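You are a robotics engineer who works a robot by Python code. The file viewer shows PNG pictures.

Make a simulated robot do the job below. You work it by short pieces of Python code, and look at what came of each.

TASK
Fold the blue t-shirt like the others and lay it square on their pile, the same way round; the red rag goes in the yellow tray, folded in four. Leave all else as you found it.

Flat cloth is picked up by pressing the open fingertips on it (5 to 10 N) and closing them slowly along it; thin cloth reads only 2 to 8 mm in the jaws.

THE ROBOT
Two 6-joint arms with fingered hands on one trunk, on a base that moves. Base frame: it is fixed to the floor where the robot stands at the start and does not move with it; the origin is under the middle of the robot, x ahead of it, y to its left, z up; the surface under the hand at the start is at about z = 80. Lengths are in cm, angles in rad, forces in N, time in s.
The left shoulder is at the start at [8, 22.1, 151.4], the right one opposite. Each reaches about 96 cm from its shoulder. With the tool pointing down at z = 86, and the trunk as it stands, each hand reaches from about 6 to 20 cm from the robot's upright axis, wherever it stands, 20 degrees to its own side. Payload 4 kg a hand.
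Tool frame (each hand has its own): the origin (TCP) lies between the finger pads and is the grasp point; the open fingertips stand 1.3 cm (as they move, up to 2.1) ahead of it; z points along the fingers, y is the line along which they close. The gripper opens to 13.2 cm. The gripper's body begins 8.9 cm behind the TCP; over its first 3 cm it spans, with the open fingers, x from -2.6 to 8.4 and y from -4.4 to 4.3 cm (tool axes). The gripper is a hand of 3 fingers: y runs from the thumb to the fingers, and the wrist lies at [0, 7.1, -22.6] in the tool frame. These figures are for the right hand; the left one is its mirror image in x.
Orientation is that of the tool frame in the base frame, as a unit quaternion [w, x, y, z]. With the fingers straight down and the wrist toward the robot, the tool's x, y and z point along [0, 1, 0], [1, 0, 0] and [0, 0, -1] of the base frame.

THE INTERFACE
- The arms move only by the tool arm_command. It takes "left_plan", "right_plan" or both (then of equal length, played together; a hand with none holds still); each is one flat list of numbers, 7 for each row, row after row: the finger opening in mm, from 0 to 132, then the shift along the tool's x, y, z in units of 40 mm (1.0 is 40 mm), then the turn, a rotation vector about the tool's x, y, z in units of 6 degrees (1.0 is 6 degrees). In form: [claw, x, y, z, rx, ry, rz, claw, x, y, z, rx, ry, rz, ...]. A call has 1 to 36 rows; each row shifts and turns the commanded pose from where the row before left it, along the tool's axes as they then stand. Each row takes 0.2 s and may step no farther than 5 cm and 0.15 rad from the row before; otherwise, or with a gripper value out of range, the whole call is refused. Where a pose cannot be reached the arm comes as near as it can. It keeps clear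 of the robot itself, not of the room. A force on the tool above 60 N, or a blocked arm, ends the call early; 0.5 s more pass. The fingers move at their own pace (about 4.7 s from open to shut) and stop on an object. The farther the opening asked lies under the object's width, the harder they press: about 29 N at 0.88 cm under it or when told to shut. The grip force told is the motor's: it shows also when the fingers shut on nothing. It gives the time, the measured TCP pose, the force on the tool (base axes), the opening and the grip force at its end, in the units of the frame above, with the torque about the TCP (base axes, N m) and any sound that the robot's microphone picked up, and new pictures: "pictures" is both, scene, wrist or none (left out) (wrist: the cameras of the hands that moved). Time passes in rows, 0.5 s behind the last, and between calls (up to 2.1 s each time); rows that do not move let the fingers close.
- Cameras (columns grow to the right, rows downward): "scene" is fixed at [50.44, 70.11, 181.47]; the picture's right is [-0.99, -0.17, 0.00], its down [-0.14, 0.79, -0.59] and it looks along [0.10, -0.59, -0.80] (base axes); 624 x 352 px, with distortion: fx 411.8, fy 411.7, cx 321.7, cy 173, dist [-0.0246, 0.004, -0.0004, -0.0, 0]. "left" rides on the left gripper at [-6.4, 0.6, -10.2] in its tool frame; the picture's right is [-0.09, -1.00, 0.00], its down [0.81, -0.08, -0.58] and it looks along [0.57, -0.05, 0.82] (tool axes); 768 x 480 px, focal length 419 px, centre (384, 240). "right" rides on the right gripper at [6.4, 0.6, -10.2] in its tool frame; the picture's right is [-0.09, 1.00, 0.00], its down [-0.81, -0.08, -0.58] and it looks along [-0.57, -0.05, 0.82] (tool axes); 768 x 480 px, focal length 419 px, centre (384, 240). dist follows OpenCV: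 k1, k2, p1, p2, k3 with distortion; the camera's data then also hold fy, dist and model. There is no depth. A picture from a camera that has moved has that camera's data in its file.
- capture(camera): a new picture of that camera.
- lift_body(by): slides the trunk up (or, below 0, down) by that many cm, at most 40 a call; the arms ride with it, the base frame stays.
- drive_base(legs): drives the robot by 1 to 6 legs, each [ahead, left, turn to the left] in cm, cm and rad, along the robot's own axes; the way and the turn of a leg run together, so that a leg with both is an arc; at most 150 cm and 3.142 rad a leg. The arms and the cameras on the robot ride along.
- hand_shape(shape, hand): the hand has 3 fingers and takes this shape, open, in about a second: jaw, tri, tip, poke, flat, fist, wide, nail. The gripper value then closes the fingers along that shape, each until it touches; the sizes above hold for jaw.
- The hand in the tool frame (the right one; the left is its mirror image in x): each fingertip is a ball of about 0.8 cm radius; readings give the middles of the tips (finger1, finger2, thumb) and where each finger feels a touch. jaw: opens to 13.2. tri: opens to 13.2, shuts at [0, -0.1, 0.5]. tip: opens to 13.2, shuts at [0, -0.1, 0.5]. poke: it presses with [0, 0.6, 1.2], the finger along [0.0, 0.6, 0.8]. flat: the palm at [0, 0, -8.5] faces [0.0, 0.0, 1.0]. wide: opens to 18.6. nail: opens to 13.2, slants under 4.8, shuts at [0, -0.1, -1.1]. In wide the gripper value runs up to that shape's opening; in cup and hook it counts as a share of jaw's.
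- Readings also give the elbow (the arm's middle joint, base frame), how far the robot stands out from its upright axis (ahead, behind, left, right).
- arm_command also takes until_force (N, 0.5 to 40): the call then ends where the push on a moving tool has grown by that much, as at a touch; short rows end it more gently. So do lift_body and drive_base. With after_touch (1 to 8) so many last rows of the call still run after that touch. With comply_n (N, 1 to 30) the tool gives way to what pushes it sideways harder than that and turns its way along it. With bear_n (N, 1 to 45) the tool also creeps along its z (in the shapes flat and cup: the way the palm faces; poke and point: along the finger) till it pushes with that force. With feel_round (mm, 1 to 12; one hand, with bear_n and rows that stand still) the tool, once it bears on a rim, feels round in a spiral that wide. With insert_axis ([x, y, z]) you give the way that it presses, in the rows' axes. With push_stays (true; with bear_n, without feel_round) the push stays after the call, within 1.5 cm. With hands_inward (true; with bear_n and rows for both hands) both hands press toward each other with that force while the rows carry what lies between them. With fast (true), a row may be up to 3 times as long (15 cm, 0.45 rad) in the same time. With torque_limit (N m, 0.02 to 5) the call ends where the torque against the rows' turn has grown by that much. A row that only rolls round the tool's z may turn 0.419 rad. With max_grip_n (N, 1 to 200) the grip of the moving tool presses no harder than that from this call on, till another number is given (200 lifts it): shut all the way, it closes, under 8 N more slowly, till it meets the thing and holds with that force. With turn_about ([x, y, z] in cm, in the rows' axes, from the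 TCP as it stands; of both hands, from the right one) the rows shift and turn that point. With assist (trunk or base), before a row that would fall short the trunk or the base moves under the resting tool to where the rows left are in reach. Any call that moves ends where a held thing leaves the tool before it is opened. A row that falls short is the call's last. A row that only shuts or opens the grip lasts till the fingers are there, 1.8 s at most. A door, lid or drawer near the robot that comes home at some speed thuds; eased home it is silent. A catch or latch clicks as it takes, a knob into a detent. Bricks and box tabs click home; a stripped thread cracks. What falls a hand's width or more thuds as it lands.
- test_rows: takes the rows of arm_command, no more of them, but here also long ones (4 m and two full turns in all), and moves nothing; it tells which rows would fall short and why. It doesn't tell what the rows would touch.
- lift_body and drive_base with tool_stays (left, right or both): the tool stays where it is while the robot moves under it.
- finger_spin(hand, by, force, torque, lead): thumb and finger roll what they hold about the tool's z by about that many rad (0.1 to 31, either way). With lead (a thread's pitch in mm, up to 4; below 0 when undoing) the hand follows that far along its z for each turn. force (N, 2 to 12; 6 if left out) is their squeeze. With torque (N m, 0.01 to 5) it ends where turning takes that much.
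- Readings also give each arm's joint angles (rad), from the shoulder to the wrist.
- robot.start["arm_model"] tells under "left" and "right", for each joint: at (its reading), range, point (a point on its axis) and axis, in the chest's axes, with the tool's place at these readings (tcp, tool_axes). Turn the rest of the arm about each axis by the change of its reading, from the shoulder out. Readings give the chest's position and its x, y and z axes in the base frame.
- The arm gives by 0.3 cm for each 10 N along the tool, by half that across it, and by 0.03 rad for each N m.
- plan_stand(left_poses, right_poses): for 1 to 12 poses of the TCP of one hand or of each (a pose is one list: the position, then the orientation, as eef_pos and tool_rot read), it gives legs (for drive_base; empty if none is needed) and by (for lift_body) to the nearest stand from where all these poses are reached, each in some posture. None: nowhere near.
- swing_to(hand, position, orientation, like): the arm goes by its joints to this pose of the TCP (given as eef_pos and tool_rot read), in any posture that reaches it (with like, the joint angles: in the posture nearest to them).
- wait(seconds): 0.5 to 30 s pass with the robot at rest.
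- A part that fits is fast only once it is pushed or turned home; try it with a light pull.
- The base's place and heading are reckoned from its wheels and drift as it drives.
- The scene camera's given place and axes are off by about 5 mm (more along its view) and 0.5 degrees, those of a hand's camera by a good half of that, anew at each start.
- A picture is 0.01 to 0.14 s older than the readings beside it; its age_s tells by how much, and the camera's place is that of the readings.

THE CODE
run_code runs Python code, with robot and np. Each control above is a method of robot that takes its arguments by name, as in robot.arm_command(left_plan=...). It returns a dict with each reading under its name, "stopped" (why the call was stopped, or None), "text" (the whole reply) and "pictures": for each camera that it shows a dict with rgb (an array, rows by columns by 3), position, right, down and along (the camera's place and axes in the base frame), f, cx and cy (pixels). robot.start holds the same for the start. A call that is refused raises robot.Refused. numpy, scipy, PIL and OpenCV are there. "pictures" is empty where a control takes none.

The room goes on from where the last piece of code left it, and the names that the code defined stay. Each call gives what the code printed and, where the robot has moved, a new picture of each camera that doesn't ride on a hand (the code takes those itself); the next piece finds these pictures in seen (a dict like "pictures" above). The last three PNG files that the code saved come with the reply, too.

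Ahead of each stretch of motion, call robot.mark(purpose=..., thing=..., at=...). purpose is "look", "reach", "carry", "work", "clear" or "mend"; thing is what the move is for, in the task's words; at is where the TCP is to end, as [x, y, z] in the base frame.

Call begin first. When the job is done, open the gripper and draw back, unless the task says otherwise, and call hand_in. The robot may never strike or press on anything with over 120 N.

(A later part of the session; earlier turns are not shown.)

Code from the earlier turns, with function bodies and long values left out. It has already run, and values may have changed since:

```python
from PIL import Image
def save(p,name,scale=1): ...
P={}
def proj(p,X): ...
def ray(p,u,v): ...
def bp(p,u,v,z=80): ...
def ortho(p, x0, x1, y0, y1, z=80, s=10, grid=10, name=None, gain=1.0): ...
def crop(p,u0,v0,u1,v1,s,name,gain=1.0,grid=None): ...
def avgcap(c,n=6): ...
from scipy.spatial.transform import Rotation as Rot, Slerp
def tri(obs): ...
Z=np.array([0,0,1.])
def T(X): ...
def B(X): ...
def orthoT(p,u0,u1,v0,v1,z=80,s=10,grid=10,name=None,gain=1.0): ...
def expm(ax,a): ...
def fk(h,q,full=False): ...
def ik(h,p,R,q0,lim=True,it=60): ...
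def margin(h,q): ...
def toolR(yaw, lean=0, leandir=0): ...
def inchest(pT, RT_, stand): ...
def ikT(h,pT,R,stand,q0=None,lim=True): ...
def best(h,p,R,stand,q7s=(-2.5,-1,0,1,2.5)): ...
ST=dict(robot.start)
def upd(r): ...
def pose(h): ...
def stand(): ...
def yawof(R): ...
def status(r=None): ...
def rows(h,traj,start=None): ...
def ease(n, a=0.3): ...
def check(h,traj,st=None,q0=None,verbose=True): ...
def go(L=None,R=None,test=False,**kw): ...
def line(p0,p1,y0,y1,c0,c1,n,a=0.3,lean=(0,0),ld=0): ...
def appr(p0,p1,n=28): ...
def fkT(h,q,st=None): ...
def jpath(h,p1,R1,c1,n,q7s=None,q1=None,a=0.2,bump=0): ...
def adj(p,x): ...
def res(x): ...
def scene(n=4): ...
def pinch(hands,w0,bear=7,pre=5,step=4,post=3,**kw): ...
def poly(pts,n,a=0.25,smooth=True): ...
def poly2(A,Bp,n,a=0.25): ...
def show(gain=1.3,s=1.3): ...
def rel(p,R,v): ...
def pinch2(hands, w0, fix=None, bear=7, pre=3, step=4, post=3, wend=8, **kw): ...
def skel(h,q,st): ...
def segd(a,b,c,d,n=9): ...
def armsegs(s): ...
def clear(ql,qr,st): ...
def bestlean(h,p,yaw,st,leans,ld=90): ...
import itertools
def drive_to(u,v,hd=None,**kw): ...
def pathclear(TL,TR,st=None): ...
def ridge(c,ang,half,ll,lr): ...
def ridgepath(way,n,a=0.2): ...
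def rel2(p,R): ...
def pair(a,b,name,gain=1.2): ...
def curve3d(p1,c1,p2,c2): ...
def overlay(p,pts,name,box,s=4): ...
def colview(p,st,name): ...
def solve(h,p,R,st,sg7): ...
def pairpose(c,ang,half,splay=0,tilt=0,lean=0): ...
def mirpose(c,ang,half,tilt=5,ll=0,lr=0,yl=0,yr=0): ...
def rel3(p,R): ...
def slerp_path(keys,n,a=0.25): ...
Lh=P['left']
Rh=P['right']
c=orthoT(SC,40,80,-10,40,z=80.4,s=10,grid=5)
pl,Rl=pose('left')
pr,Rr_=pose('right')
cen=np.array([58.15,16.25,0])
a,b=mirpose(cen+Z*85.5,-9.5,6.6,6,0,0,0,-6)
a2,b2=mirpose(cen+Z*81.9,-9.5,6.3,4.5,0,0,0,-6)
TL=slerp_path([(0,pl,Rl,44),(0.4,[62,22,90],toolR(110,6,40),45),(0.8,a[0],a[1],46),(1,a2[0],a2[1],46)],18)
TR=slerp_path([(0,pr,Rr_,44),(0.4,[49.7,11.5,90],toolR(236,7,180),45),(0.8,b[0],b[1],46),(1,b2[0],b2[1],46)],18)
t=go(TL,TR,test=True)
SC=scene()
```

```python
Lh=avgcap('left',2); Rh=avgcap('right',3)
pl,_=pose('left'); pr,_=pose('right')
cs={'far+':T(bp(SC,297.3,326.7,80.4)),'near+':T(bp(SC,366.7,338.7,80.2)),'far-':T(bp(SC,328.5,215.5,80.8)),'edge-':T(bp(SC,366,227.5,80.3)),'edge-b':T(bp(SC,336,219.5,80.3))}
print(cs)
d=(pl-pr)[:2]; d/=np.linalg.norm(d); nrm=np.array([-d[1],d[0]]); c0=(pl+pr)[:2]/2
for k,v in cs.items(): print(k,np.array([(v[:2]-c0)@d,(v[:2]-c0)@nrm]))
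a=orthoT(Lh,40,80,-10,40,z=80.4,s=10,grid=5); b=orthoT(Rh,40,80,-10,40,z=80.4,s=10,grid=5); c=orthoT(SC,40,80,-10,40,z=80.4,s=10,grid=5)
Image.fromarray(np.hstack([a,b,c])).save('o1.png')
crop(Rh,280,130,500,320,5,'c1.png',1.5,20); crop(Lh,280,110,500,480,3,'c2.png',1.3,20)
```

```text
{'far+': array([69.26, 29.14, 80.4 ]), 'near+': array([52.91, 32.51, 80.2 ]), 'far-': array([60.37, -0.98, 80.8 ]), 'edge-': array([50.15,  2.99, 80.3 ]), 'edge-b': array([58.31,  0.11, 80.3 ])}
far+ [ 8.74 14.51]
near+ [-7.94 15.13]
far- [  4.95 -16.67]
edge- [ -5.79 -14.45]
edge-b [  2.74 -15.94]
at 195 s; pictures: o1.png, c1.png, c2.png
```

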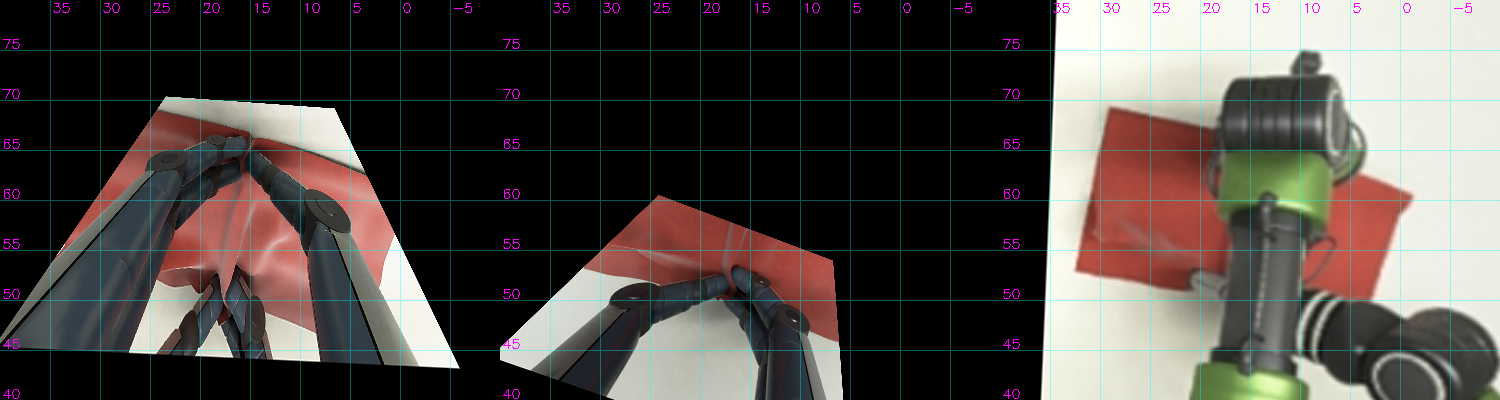

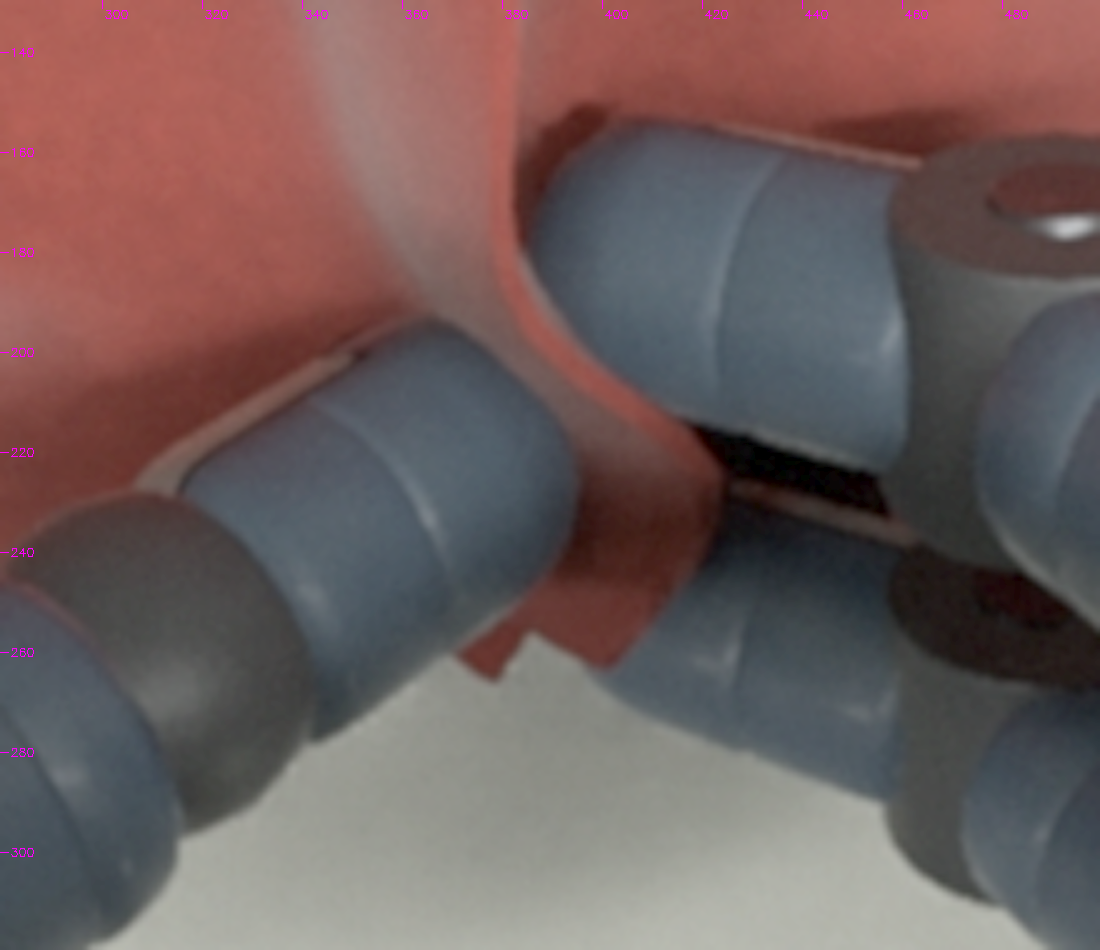

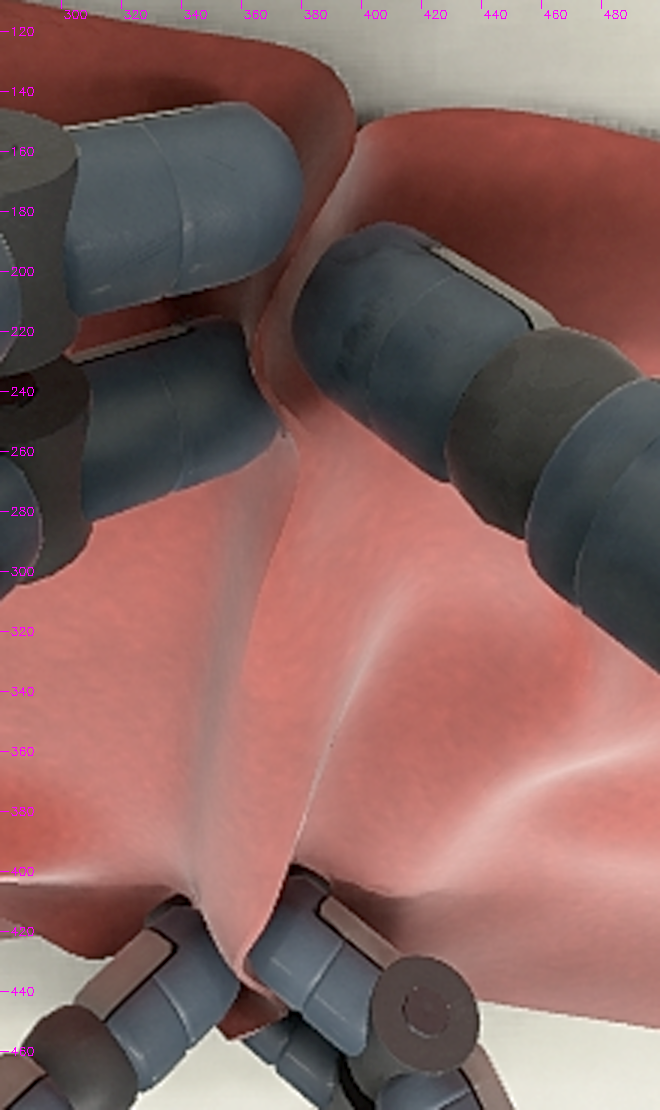

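```python
pl,Rl=pose('left')
yh=Rl[:,1].copy(); yh[2]=0; yh/=np.linalg.norm(yh)
R2=toolR(78,2.5,258)@np.eye(3); R2=expm(np.array([np.sin(np.radians(9.5)),np.cos(np.radians(9.5)),0]),np.radians(3.5))@R2
print(R2[:,2],yawof(R2))
p2=pl-1.5*yh+np.array([-0.1,0,0]); p2[2]=81.9
TL=[(pl+Z*0.4,Rl,0)]+slerp_path([(0,pl+Z*0.5,Rl,12),(1,p2+Z*0.15,R2,31)],6,0.3)+[(p2+Z*0.1,R2,31),(p2,R2,31)]
robot.mark(purpose='mend',thing='red rag, reset the far pinch square',at=[float(x) for x in B(p2)])
t=go(TL,None,test=True)
if 'every row' in t['text']:
    r=go(TL,None,pictures='wrist'); crop(P['left'],100,60,700,480,2,'c1.png',1.3,40)
    p,R=pose('left'); print([p+R@np.array(t) for t in ST['left_fingertips']])
    SC=scene(); crop(SC,260,180,460,352,5,'c2.png',1.2,10)
```

```text
[-0.05  0.05 -1.  ] 77.85210116161721
every row is in reach
left fingertips at the last pose, as now bent (base frame): [[61.0, 27.5, 81.4], [58.6, 27.4, 81.5], [59.8, 25.8, 81.5]]
stopped: None  t 197.0
left T [64.02 13.7  81.71] yaw 77.9 z [-0.05  0.05 -1.  ] F [-0.6   0.54  0.6 ] w 3.07 g 0.1 q [-0.08  0.48  0.    0.84  0.68 -1.36  1.52]
right T [52.09 17.3  81.45] yaw -105.4 z [ 0.07 -0.01 -1.  ] F [ 0.37 -0.18  7.3 ] w 1.15 g 29.3 q [-0.64  0.24  0.    1.18  0.6  -0.97  2.  ]
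stand [  3.19  15.36 -12.57 148.37]
[array([65.64, 15.69, 81.24]), array([63.29, 16.19, 81.29]), array([63.55, 11.42, 81.22])]
at 197 s; pictures: scene, c1.png, c2.png
```

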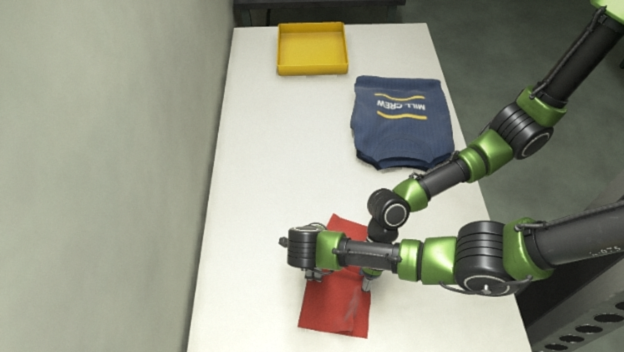

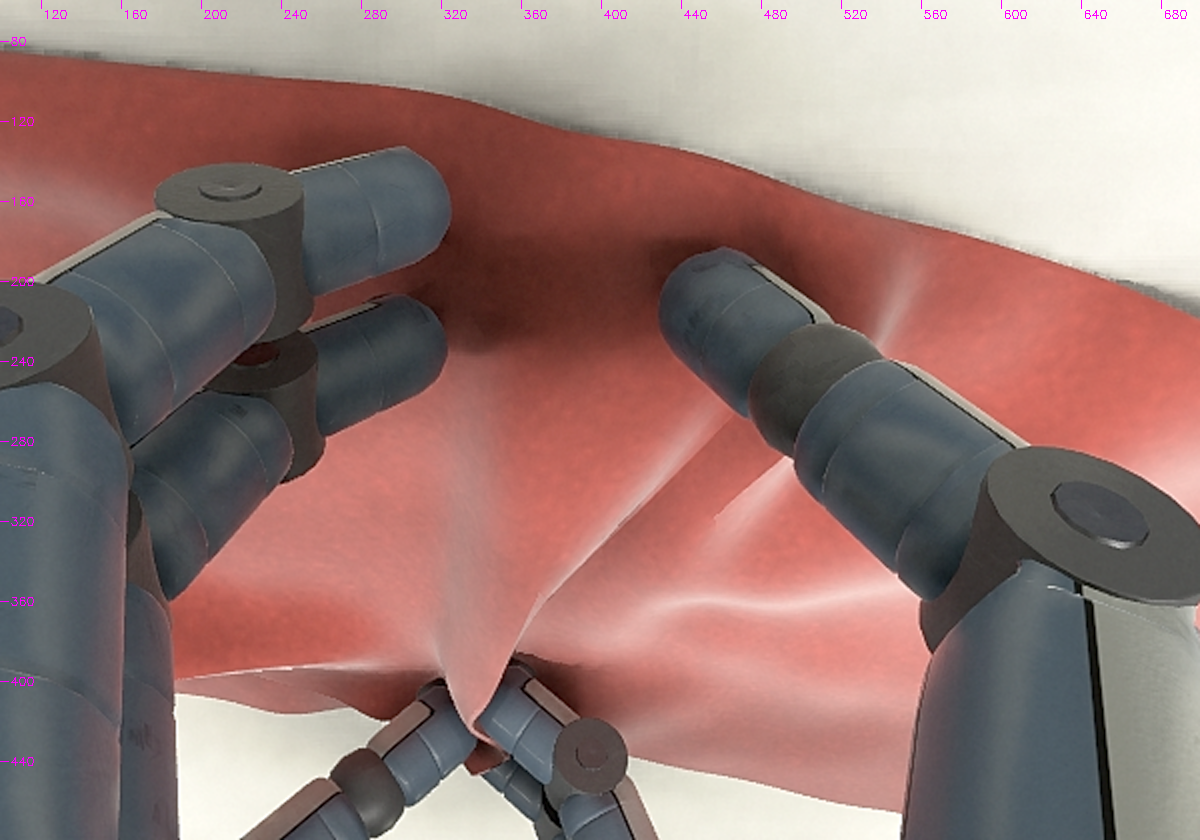

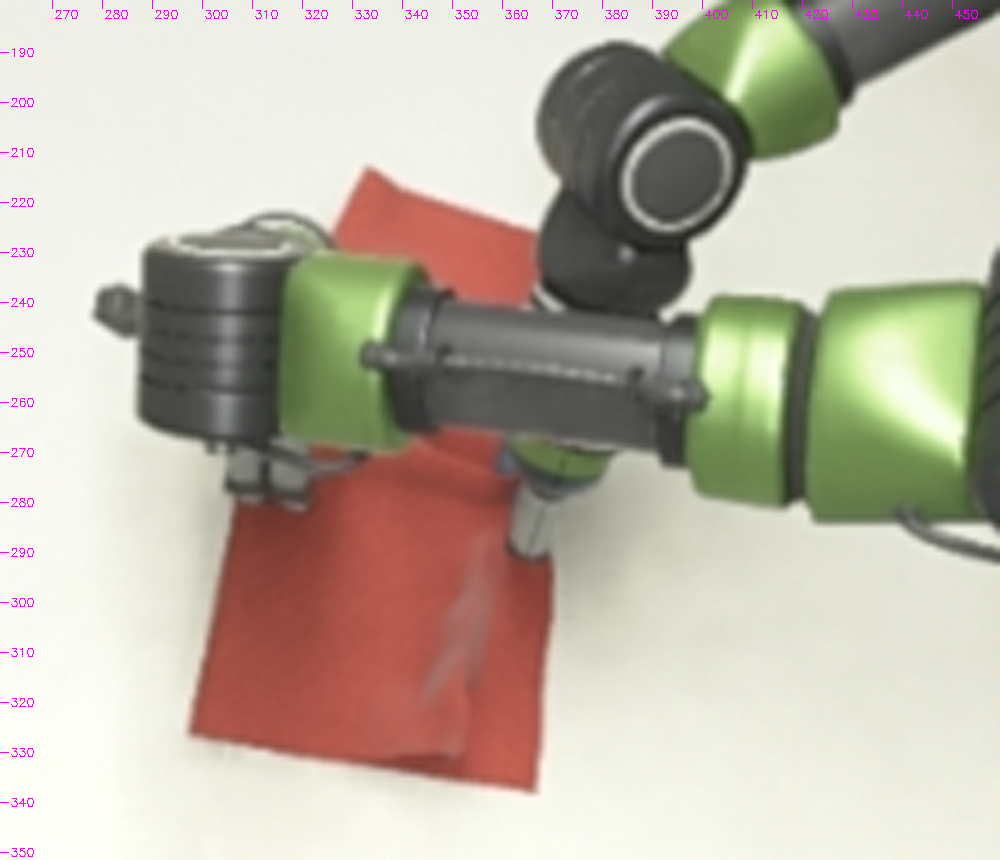

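```python
pl,Rl=pose('left'); yh=Rl[:,1].copy(); yh[2]=0; yh/=np.linalg.norm(yh)
p2=pl-0.4*yh+np.array([-0.2,0,0]); 
TL=[(pl+Z*0.35,Rl,31),(pl+Z*0.4-0.2*yh,Rl,37),(p2+Z*0.35,Rl,42),(p2+Z*0.1,Rl,42)]
r=go(TL,None)
r=pinch2(['left'],42,fix={'left':-1},bear=8,pre=3,step=3.5)
pair(P['left'],avgcap('right',2),'c0.png')
SC=scene(); crop(SC,260,180,460,352,5,'c1.png',1.2,10)
```

```text
stopped: None  t 198.4
left T [63.69 13.27 81.76] yaw 77.8 z [-0.05  0.05 -1.  ] F [-0.21  0.45  0.  ] w 4.18 g 0.1 q [-0.09  0.47  0.    0.85  0.68 -1.36  1.54]
right T [52.08 17.3  81.45] yaw -105.4 z [ 0.07 -0.01 -1.  ] F [ 0.49 -0.1   7.4 ] w 1.15 g 29.1 q [-0.64  0.24  0.    1.18  0.6  -0.97  2.  ]
stand [  3.19  15.36 -12.57 148.37]
stopped: None  t 202.2
left T [63.31 11.71 81.2 ] yaw 77.9 z [-0.05  0.05 -1.  ] F [-2.4   4.09  8.1 ] w 1.48 g 28.8 q [-0.12  0.49  0.    0.81  0.68 -1.32  1.54]
right T [52.1  17.28 81.45] yaw -105.4 z [ 0.08 -0.01 -1.  ] F [ 1.73 -0.98  7.3 ] w 1.15 g 29.1 q [-0.64  0.24  0.    1.18  0.6  -0.97  2.  ]
stand [  3.05  15.41 -12.57 148.38]
at 202 s; pictures: scene, c0.png, c1.png
```

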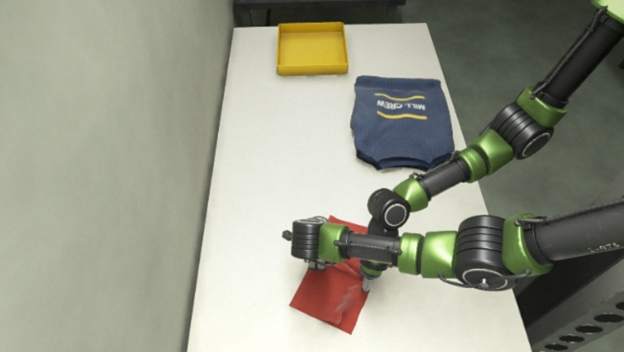

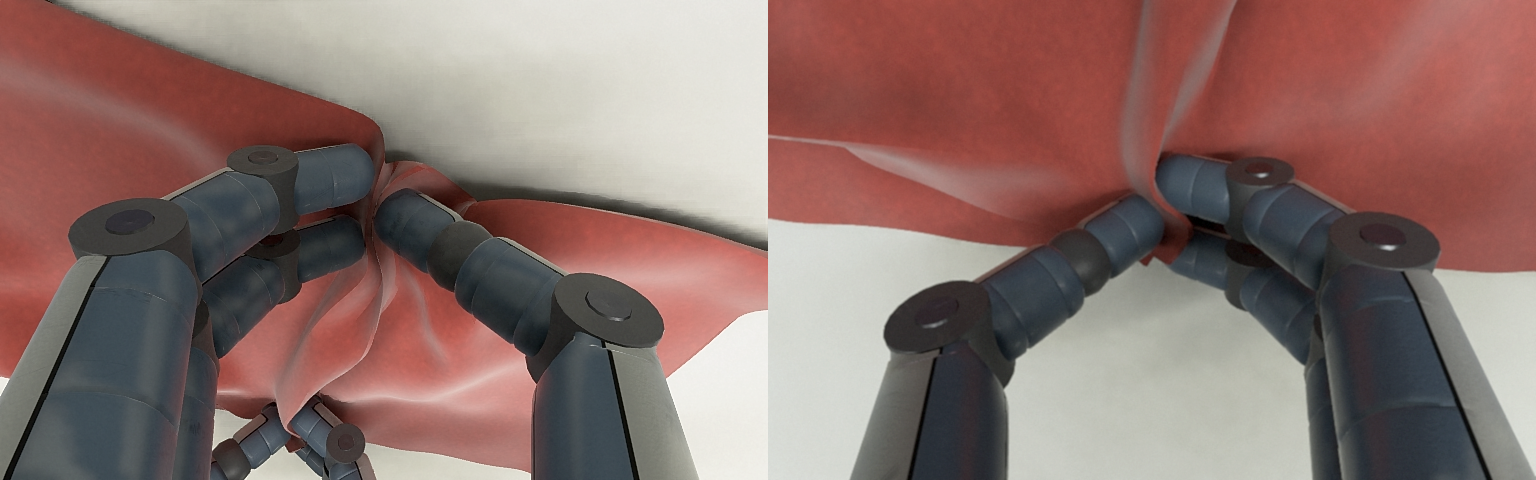

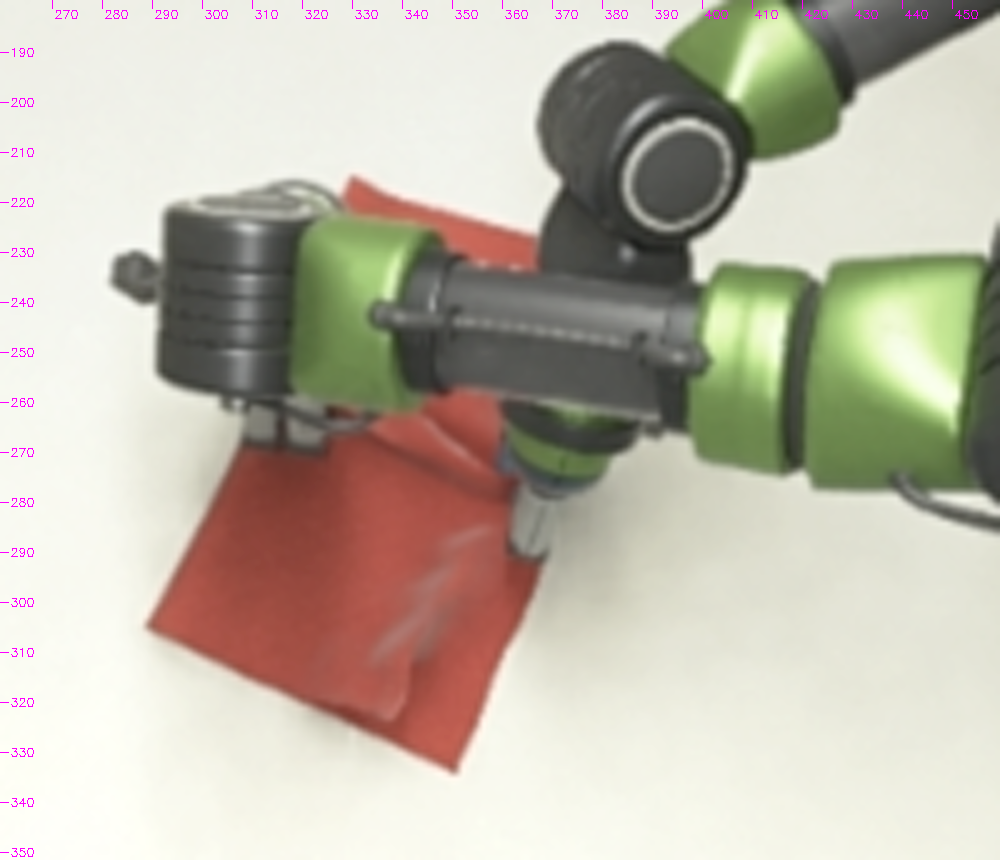

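```python
pl,Rl=pose('left'); pr,Rr_=pose('right')
cs={'far+':T(bp(SC,288.8,305,80.4)),'near+':T(bp(SC,351,334,80.2)),'far-':T(bp(SC,329.8,214.7,80.8)),'edge-':T(bp(SC,366,227,80.3)),'edge-b':T(bp(SC,337,219,80.3))}
d=(pl-pr)[:2]; print('len',np.linalg.norm(d),'ang',np.degrees(np.arctan2(d[1],d[0]))); d/=np.linalg.norm(d); nrm=np.array([-d[1],d[0]]); c0=(pl+pr)[:2]/2
for k,v in cs.items(): print(k,v,np.array([(v[:2]-c0)@d,(v[:2]-c0)@nrm]))
# stands at the tray
res_=[]
for hd,u0,v0,cz in itertools.product([-35,-28,-20,-12],[4,7],[-52,-56],[140,144,148.4]):
    s2=(u0,v0,hd,cz); ms=[];cl=[]
    for vv,z,ln in ((-79.5,82,0),(-65.5,102,15),(-65.5,95,12)):
        a,b=mirpose([63.5,vv,z],0,6.3,5,ln,-ln,4,-2)
        ql,ml=solve('left',*a,s2,1); qr,mr=solve('right',*b,s2,1); ms+=[ml,mr]; cl+=[clear(ql,qr,s2)[0]]
        if min(ms)<0: break
    if min(ms)>0: res_.append((min(ms),s2,ms,cl))
res_.sort(key=lambda x:-x[0])
for x in res_[:30]: print('%.2f'%x[0],x[1],np.array(x[2]),np.array(x[3]))
```

```text
len 12.512653595460883 ang -26.391630448213373
far+ [71.34 23.81 80.4 ] [ 8.07 14.41]
near+ [56.53 31.28 80.2 ] [-8.51 14.52]
far- [59.99 -1.23 80.8 ] [  9.04 -13.06]
edge- [50.13  2.83 80.3 ] [ -1.6  -13.81]
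edge-b [58.02 -0.04 80.3 ] [  6.74 -12.88]
0.38 (7, -56, -35, 148.4) [0.7  0.65 0.38 0.38 0.49 0.5 ] [0.64 2.83 2.19]
0.36 (7, -56, -28, 148.4) [0.36 0.61 0.42 0.37 0.53 0.48] [0.64 2.84 2.2 ]
0.33 (4, -56, -28, 144) [0.48 0.55 0.36 0.33 0.46 0.43] [0.64 2.84 2.2 ]
0.32 (7, -52, -35, 148.4) [0.44 0.57 0.45 0.32 0.56 0.44] [0.64 2.83 2.19]
0.32 (4, -56, -35, 144) [0.76 0.61 0.32 0.35 0.42 0.45] [0.64 2.83 2.19]
0.31 (7, -56, -35, 144) [0.88 0.54 0.31 0.32 0.41 0.42] [0.64 2.84 2.2 ]
0.30 (7, -56, -28, 144) [0.75 0.49 0.35 0.3  0.45 0.4 ] [0.64 2.84 2.19]
0.29 (4, -52, -35, 144) [0.55 0.59 0.38 0.29 0.48 0.4 ] [0.65 2.83 2.19]
0.28 (7, -56, -20, 144) [0.34 0.45 0.4  0.28 0.5  0.38] [0.64 2.84 2.19]
0.27 (4, -56, -28, 140) [0.75 0.44 0.3  0.27 0.39 0.36] [0.65 2.84 2.19]
0.26 (7, -52, -35, 144) [0.78 0.51 0.37 0.26 0.48 0.36] [0.64 2.83 2.2 ]
0.26 (4, -56, -35, 140) [0.8  0.49 0.26 0.29 0.35 0.38] [0.64 2.83 2.2 ]
0.24 (7, -56, -35, 140) [0.77 0.43 0.24 0.26 0.34 0.35] [0.65 2.84 2.2 ]
0.24 (4, -56, -20, 140) [0.33 0.4  0.35 0.24 0.45 0.34] [0.64 2.84 2.19]
0.24 (7, -56, -28, 140) [0.83 0.4  0.29 0.24 0.38 0.33] [0.65 2.84 2.19]
0.24 (7, -52, -28, 144) [0.5  0.45 0.41 0.24 0.52 0.34] [0.64 2.83 2.2 ]
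0.24 (4, -52, -35, 140) [0.79 0.47 0.32 0.24 0.41 0.33] [0.64 2.83 2.19]
0.22 (7, -56, -20, 140) [0.69 0.36 0.33 0.22 0.43 0.31] [0.64 2.84 2.19]
0.21 (4, -52, -28, 140) [0.52 0.41 0.36 0.21 0.46 0.31] [0.64 2.83 2.2 ]
0.21 (7, -52, -35, 140) [0.83 0.4  0.31 0.21 0.4  0.3 ] [0.64 2.83 2.2 ]
0.19 (7, -52, -28, 140) [0.77 0.36 0.35 0.19 0.45 0.28] [0.65 2.83 2.2 ]
0.16 (7, -52, -20, 140) [0.36 0.31 0.4  0.16 0.49 0.25] [0.64 2.83 2.19]
at 202 s; pictures: none, as the robot has not moved
```

```python
TS=(7,-54,-32,148.4)
def relpose(c,ang,s_from,s_to):
    Rf=expm(Z,np.radians(s_from[2])); Rt=expm(Z,np.radians(s_to[2]))
    c2=Rt@Rf.T@(np.array(c,float)-np.array([s_from[0],s_from[1],0]))+np.array([s_to[0],s_to[1],0])
    return c2,ang-s_from[2]+s_to[2]
def mirpath(way,n,a=0.25,blend=0.3):
    W=poly(way,n,a); TL=[];TR=[]
    a0,b0=mirpose(way[0][:3],*way[0][3:]); pl,Rl=pose('left'); pr,Rr_=pose('right')
    el=(pl-a0[0],Rot.from_matrix(Rl@a0[1].T).as_rotvec()); er=(pr-b0[0],Rot.from_matrix(Rr_@b0[1].T).as_rotvec())
    for i,w in enumerate(W):
        A_,B_=mirpose(w[:3],*w[3:]); k=max(0,1-(i+1)/(n*blend))
        TL.append((A_[0]+el[0]*k,Rot.from_rotvec(el[1]*k).as_matrix()@A_[1],0)); TR.append((B_[0]+er[0]*k,Rot.from_rotvec(er[1]*k).as_matrix()@B_[1],0))
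    return TL,TR
st=stand(); ctop,atop=relpose([63.5,-65.8,104],0,TS,st); print(ctop,atop)
c0=(pl+pr)/2
way=[[*c0,-26.4,6.26,4.5,0,0,14,11],[c0[0],c0[1],90,-24,6.32,5,4,-4,10,7],[c0[0]+0.6,c0[1]+1.5,98,-10,6.35,5,10,-10,6,1],[*ctop,atop,6.35,5,15,-15,4,-2]]
TL,TR=mirpath(way,24)
check('left',TL); check('right',TR); print(pathclear(TL,TR))
t=go(TL,TR,test=True)
if 'every row' in t['text']:
    robot.mark(purpose='carry',thing='red rag, folded in four, to the yellow tray',at=[float(x) for x in B([69.8,-80,82.3])])
    r=go(TL,TR,pictures='wrist'); show(1.3)
    SC=scene(); crop(SC,240,150,460,352,4.5,'c1.png',1.3,10)
```

```text
[ 60.26  23.07 104.  ] 19.427042204869174
left maxerr 0.01 at 22 min margin 0.31 at 14 max dq 0.05 step 1.77 turn 0.071 q end [ 0.27  0.3   0.    1.67  0.91 -1.6   2.18]
right maxerr 0.00 at 1 min margin 0.31 at 23 max dq 0.05 step 1.40 turn 0.069 q end [-0.53  0.43  0.    1.47  0.97 -1.7   1.81]
[0.21 5.6 ]
every row is in reach
left fingertips at the last pose, as now bent (base frame): [[60.1, 39.9, 103.0], [58.1, 38.5, 103.2], [60.1, 37.8, 103.8]]
right fingertips at the last pose, as now bent (base frame): [[50.1, 31.7, 103.2], [48.0, 30.5, 103.2], [48.3, 32.3, 103.8]]
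stopped: None  t 207.6
left T [ 66.26  25.22 103.54] yaw 113.4 z [-0.   -0.28 -0.96] F [-4.61 -1.98 -0.3 ] w 1.15 g 29.1 q [ 0.27  0.29  0.    1.69  0.92 -1.61  2.18]
right T [ 54.26  20.98 103.7 ] yaw -72.5 z [-0.    0.28 -0.96] F [4.39 1.42 0.  ] w 0.93 g 29.0 q [-0.53  0.42  0.    1.5   0.97 -1.7   1.81]
stand [  3.3   15.44 -12.57 148.37]
at 208 s; pictures: scene, left.png, right.png, c1.png
```

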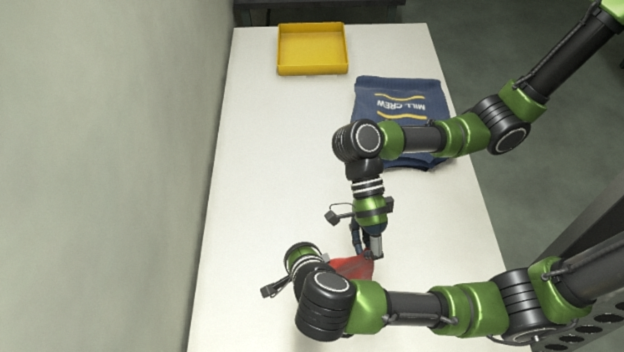

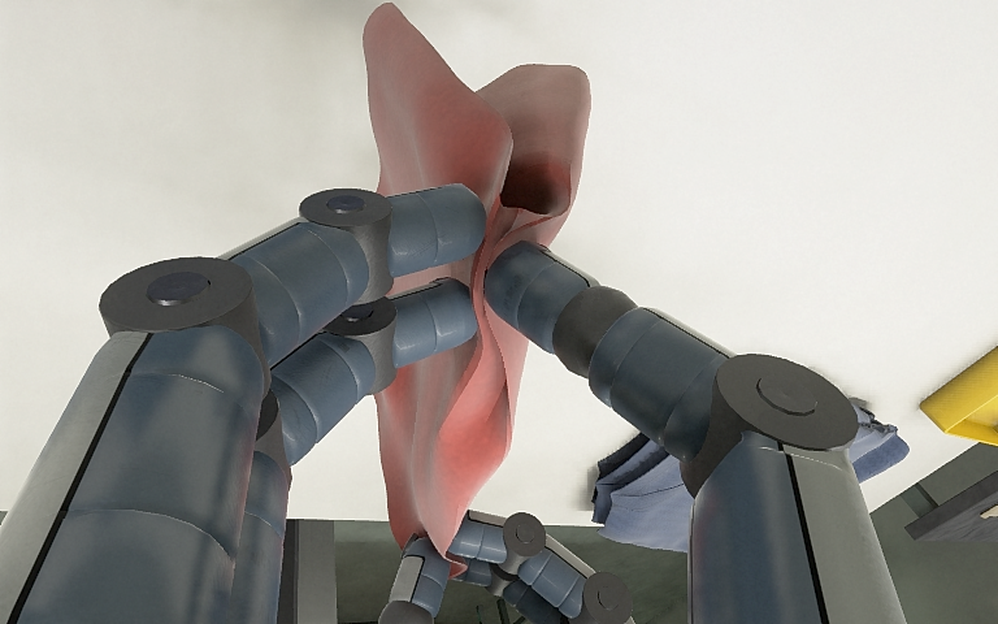

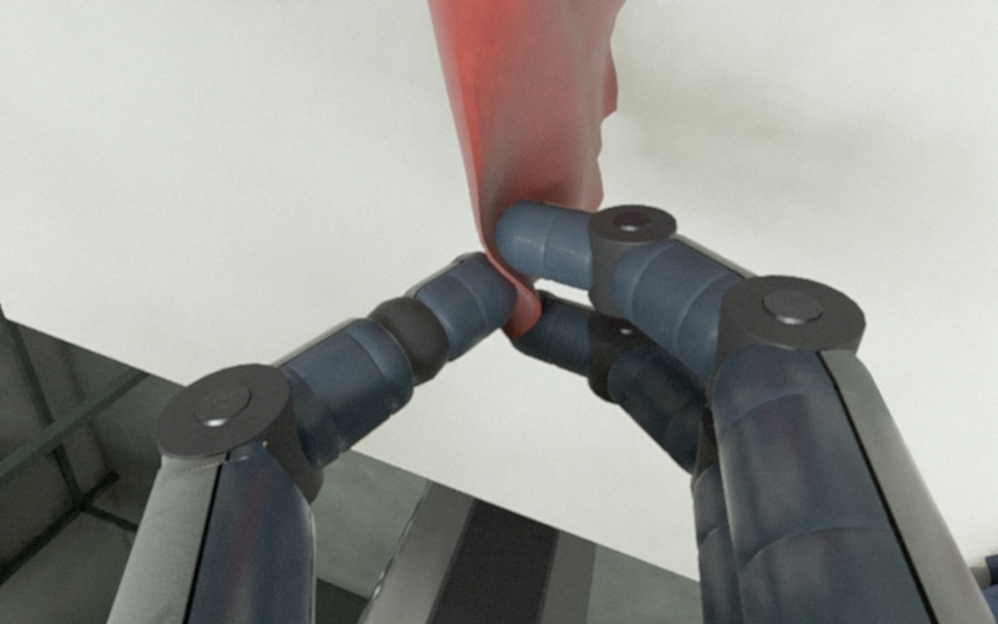

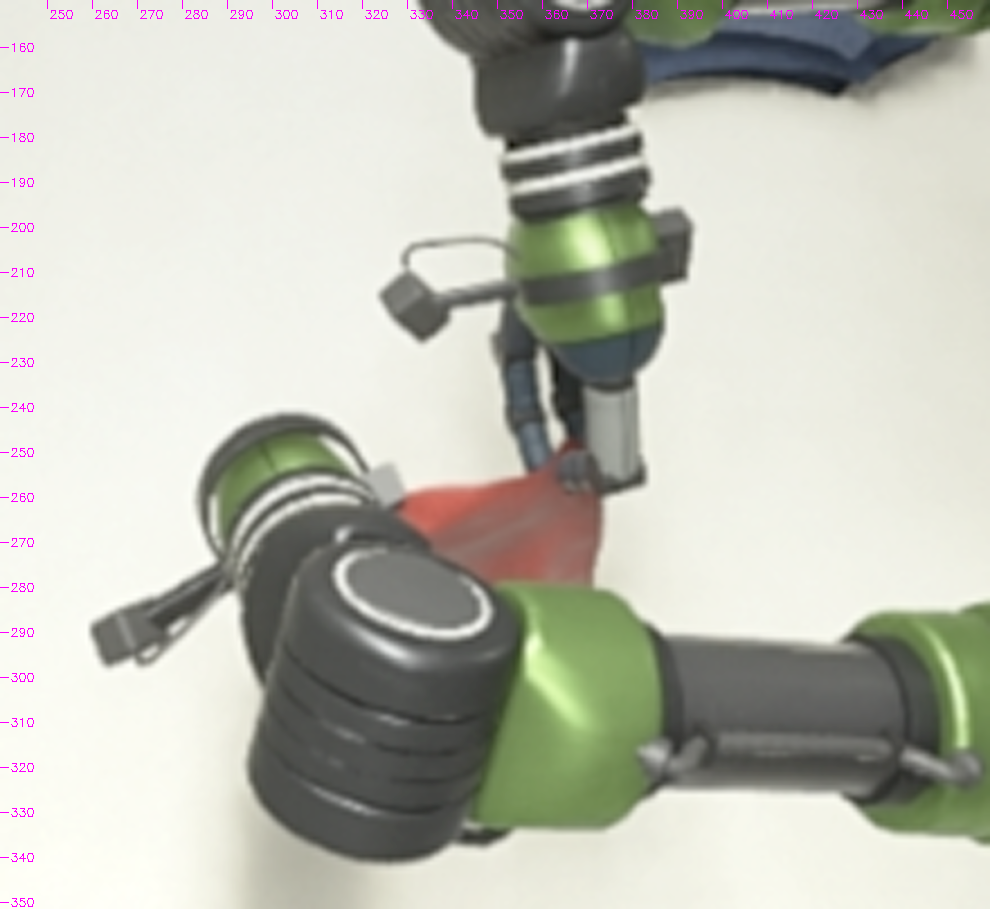

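```python
pl,Rl=pose('left'); pr,Rr_=pose('right'); d=(pl-pr); d[2]=0; d/=np.linalg.norm(d)
TL=[(pl-d*k+Z*0.3*k/0.3,Rl,0) for k in (0.15,0.3)]; TR=[(pr+d*k+Z*0.2*k/0.3,Rr_,0) for k in (0.15,0.3)]
r=go(TL,TR)
x,y,th=ST['robot x, y, heading']; cur=T([x,y,0]); st=stand()
# arc check
dth=np.radians(TS[2]-st[2]); print(dth)
dv=np.array([TS[0]-st[0],TS[1]-st[1]]); 
Rm=lambda a:np.array([[np.cos(a),-np.sin(a)],[np.sin(a),np.cos(a)]])
Mx=lambda a:np.array([[np.sin(a),-(1-np.cos(a))],[1-np.cos(a),np.sin(a)]])/a
loc=np.linalg.solve(Mx(dth),Rm(-np.radians(st[2]))@dv)
for k in (0.25,0.5,0.75,1):
    b=np.array(st[:2])+Rm(np.radians(st[2]))@Mx(dth*k)@loc*k
    print(b,b+Rm(dth*k)@(pl[:2]-np.array(st[:2])),b+Rm(dth*k)@(pr[:2]-np.array(st[:2])))
```

```text
stopped: None  t 209.0
left T [ 66.09  25.18 103.89] yaw 113.4 z [-0.   -0.28 -0.96] F [-1.36 -0.63  0.3 ] w 1.15 g 28.9 q [ 0.27  0.29  0.    1.7   0.92 -1.61  2.19]
right T [ 54.46  21.04 103.84] yaw -72.7 z [-0.    0.28 -0.96] F [1.46 1.12 0.  ] w 0.89 g 28.8 q [-0.53  0.42  0.    1.49  0.97 -1.7   1.81]
stand [  3.29  15.44 -12.57 148.37]
-0.3390658503988659
[ 6.43 -1.74] [70.    2.68] [57.68 -0.54]
[  8.09 -19.12] [ 71.82 -20.1 ] [ 59.27 -22.26]
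[  8.29 -36.58] [ 71.7  -42.96] [ 59.01 -44.05]
[  7. -54.] [ 69.64 -65.72] [ 56.91 -65.73]
at 209 s; pictures: scene
```

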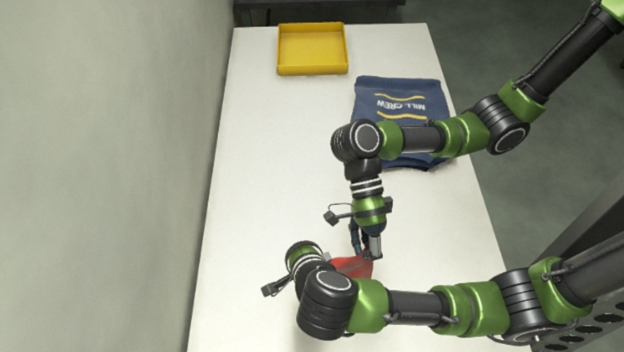

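```python
r=drive_to(cur[0]+dv[0],cur[1]+dv[1],hd=TS[2]); print(r['text'][-400:])
Lh=avgcap('left',2); Rh=avgcap('right',3); P['left']=Lh; P['right']=Rh; show(1.3)
SC=scene(6); crop(SC,250,0,400,100,9,'c1.png',1.2,10)
```

```text
stopped: None  t 214.1
left T [ 70.06 -65.16 103.9 ] yaw 94.3 z [-0.09 -0.26 -0.96] F [-1.91 -0.31  0.1 ] w 1.15 g 29.0 q [ 0.27  0.29  0.    1.7   0.92 -1.61  2.19]
right T [ 57.71 -65.27 103.84] yaw -91.8 z [ 0.09  0.26 -0.96] F [1.77 0.65 0.  ] w 0.89 g 29.4 q [-0.53  0.42  0.    1.49  0.97 -1.7   1.81]
stand [  7.56 -53.68 -31.77 148.37]
-1.17, 0.71, 0.29], [0.02, -0.51, -0.03]]
right_joint angles: [-0.534, 0.424, 0.0, 1.492, 0.974, -1.696, 1.808]
right_elbow: [37.3, -71.1, 115.8]
trunk travel left (down, up): [-73.6, 10.4]
robot x, y, heading: [18.57, -51.39, -0.345]
stands out: [66.0, 29.0, 41.0, 32.0]
chest position: [19.09, -50.92, 148.37]
chest axes: [[0.9408, -0.339, -0.0021], [0.339, 0.9408, -0.0023], [0.0028, 0.0015, 1.0]]
at 215 s; pictures: scene, left.png, right.png, c1.png
```

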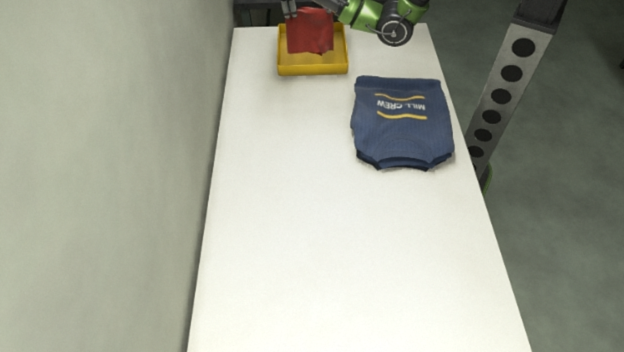

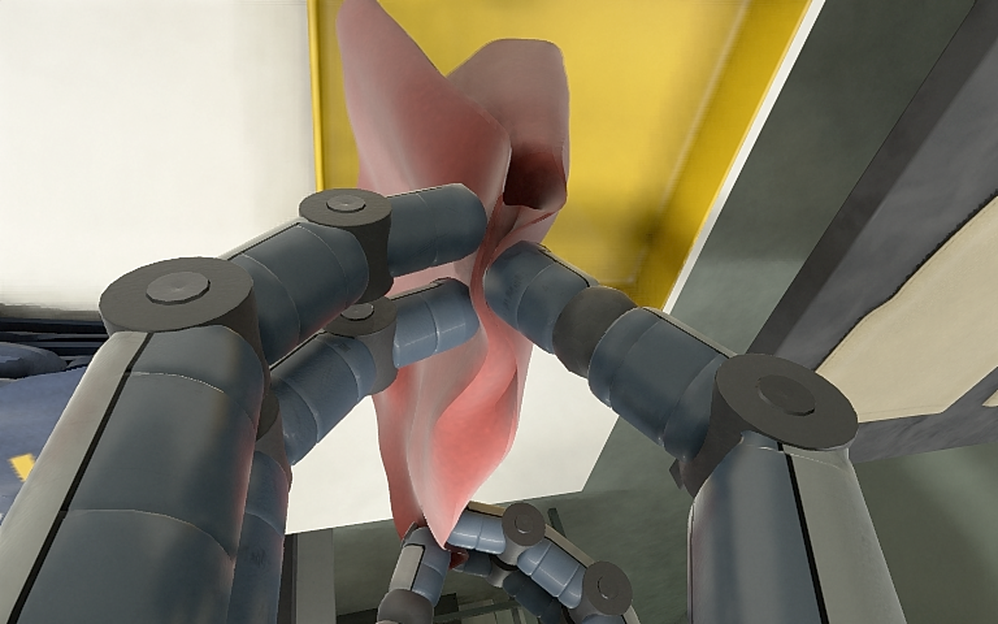

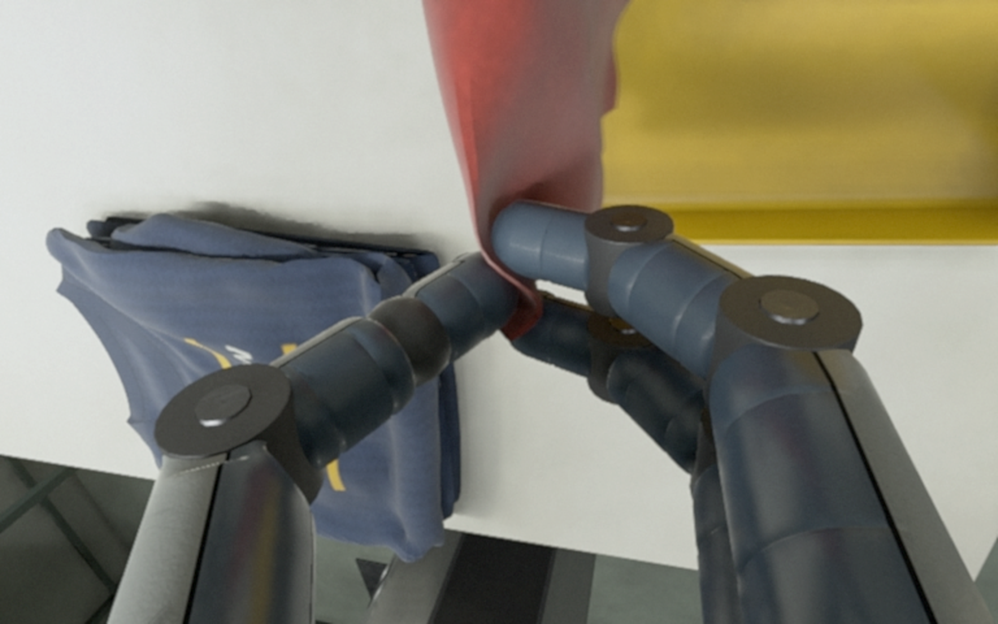

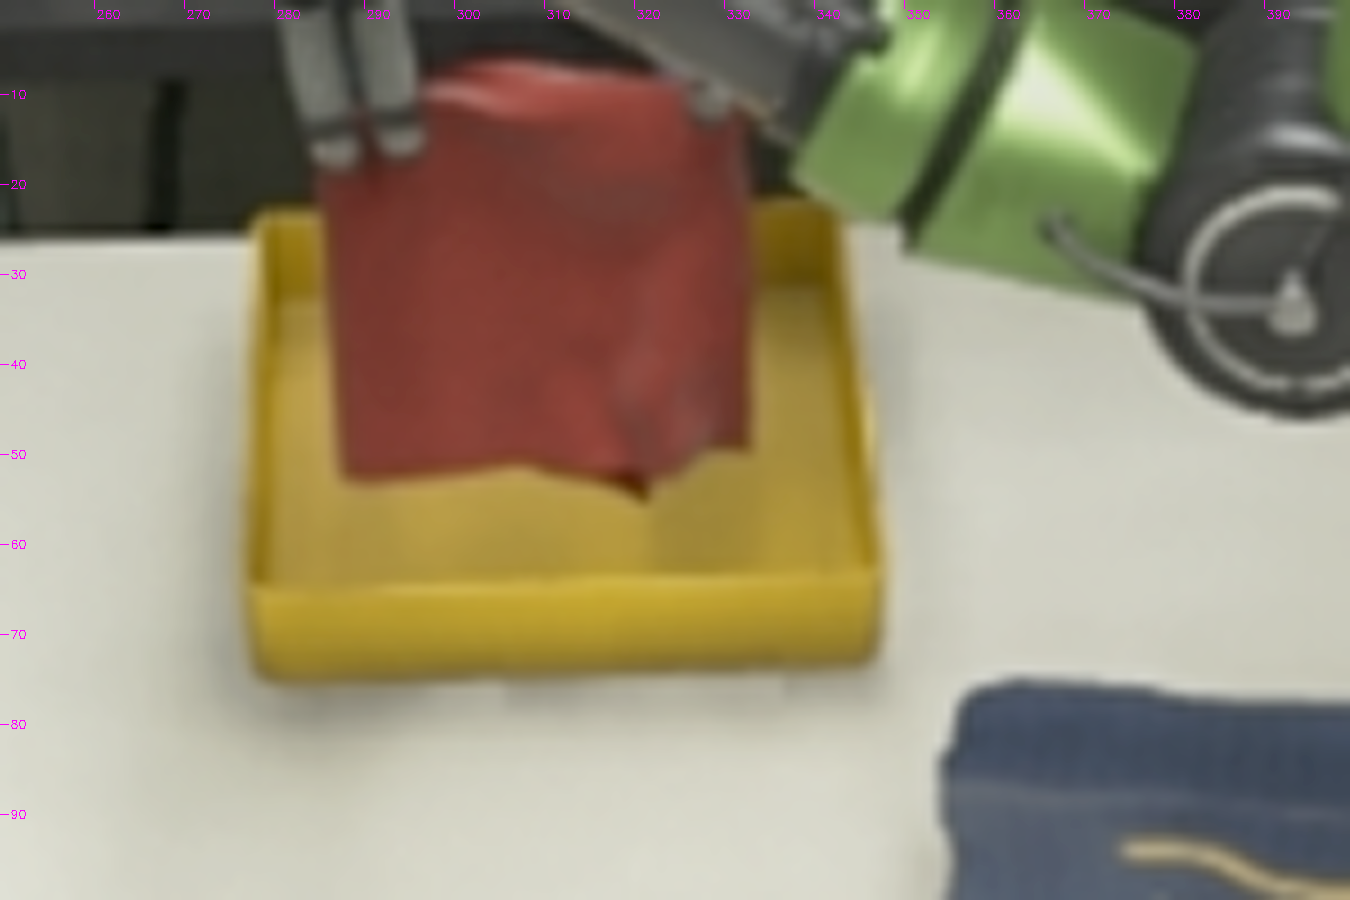

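```python
print('+V rim',[T(bp(Lh,u/1.3,v/1.3,85)) for u,v in [(313,5),(320,185)]])
print('-V rim',[T(bp(Lh,u/1.3,v/1.3,85)) for u,v in [(806,5),(667,298)]])
print('floor corner',[T(bp(Lh,u/1.3,v/1.3,80.4)) for u,v in [(640,283),(752,5)]])
print('near rim',[T(bp(Rh,u/1.3,v/1.3,85)) for u,v in [(700,241),(995,241)]],'floor',[T(bp(Rh,u/1.3,v/1.3,80.4)) for u,v in [(700,207),(995,212)]])
print('table corner',T(bp(Lh,583/1.3,491/1.3,80)))
for z in (87.5,88.5,89.5): print(z,[T(bp(SC,u,v,z))[:2] for u,v in [(287.5,53),(321,55),(333,50)]])
for z in (88,89,90): print(z,[T(bp(Lh,u/1.3,v/1.3,z))[:2] for u,v in [(345,0),(490,42),(560,45)]])
crop(Lh,220,0,660,260,3,'c1.png',1.2,20)
```

```text
+V rim [array([ 70.79, -61.32,  85.  ]), array([ 62.02, -61.22,  85.  ])]
-V rim [array([ 73.64, -86.72,  85.  ]), array([ 52.94, -86.72,  85.  ])]
floor corner [array([ 50.76, -87.37,  80.4 ]), array([ 72.59, -86.98,  80.4 ])]
near rim [array([ 50.53, -70.66,  85.  ]), array([ 50.47, -83.74,  85.  ])] floor [array([ 50.76, -70.78,  80.4 ]), array([ 50.12, -85.62,  80.4 ])]
table corner [ 15.01 -92.42  80.  ]
87.5 [array([ 72.16, -64.8 ]), array([ 60.17, -63.12]), array([ 55.73, -65.75])]
88.5 [array([ 72.07, -63.5 ]), array([ 60.21, -61.83]), array([ 55.82, -64.44])]
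89.5 [array([ 71.98, -62.2 ]), array([ 60.25, -60.55]), array([ 55.91, -63.13])]
88 [array([ 71.81, -62.55]), array([ 70.86, -68.64]), array([ 71.06, -71.91])]
89 [array([ 72.04, -62.51]), array([ 71.13, -68.36]), array([ 71.31, -71.5 ])]
90 [array([ 72.26, -62.47]), array([ 71.39, -68.07]), array([ 71.57, -71.08])]
at 215 s; pictures: c1.png
```

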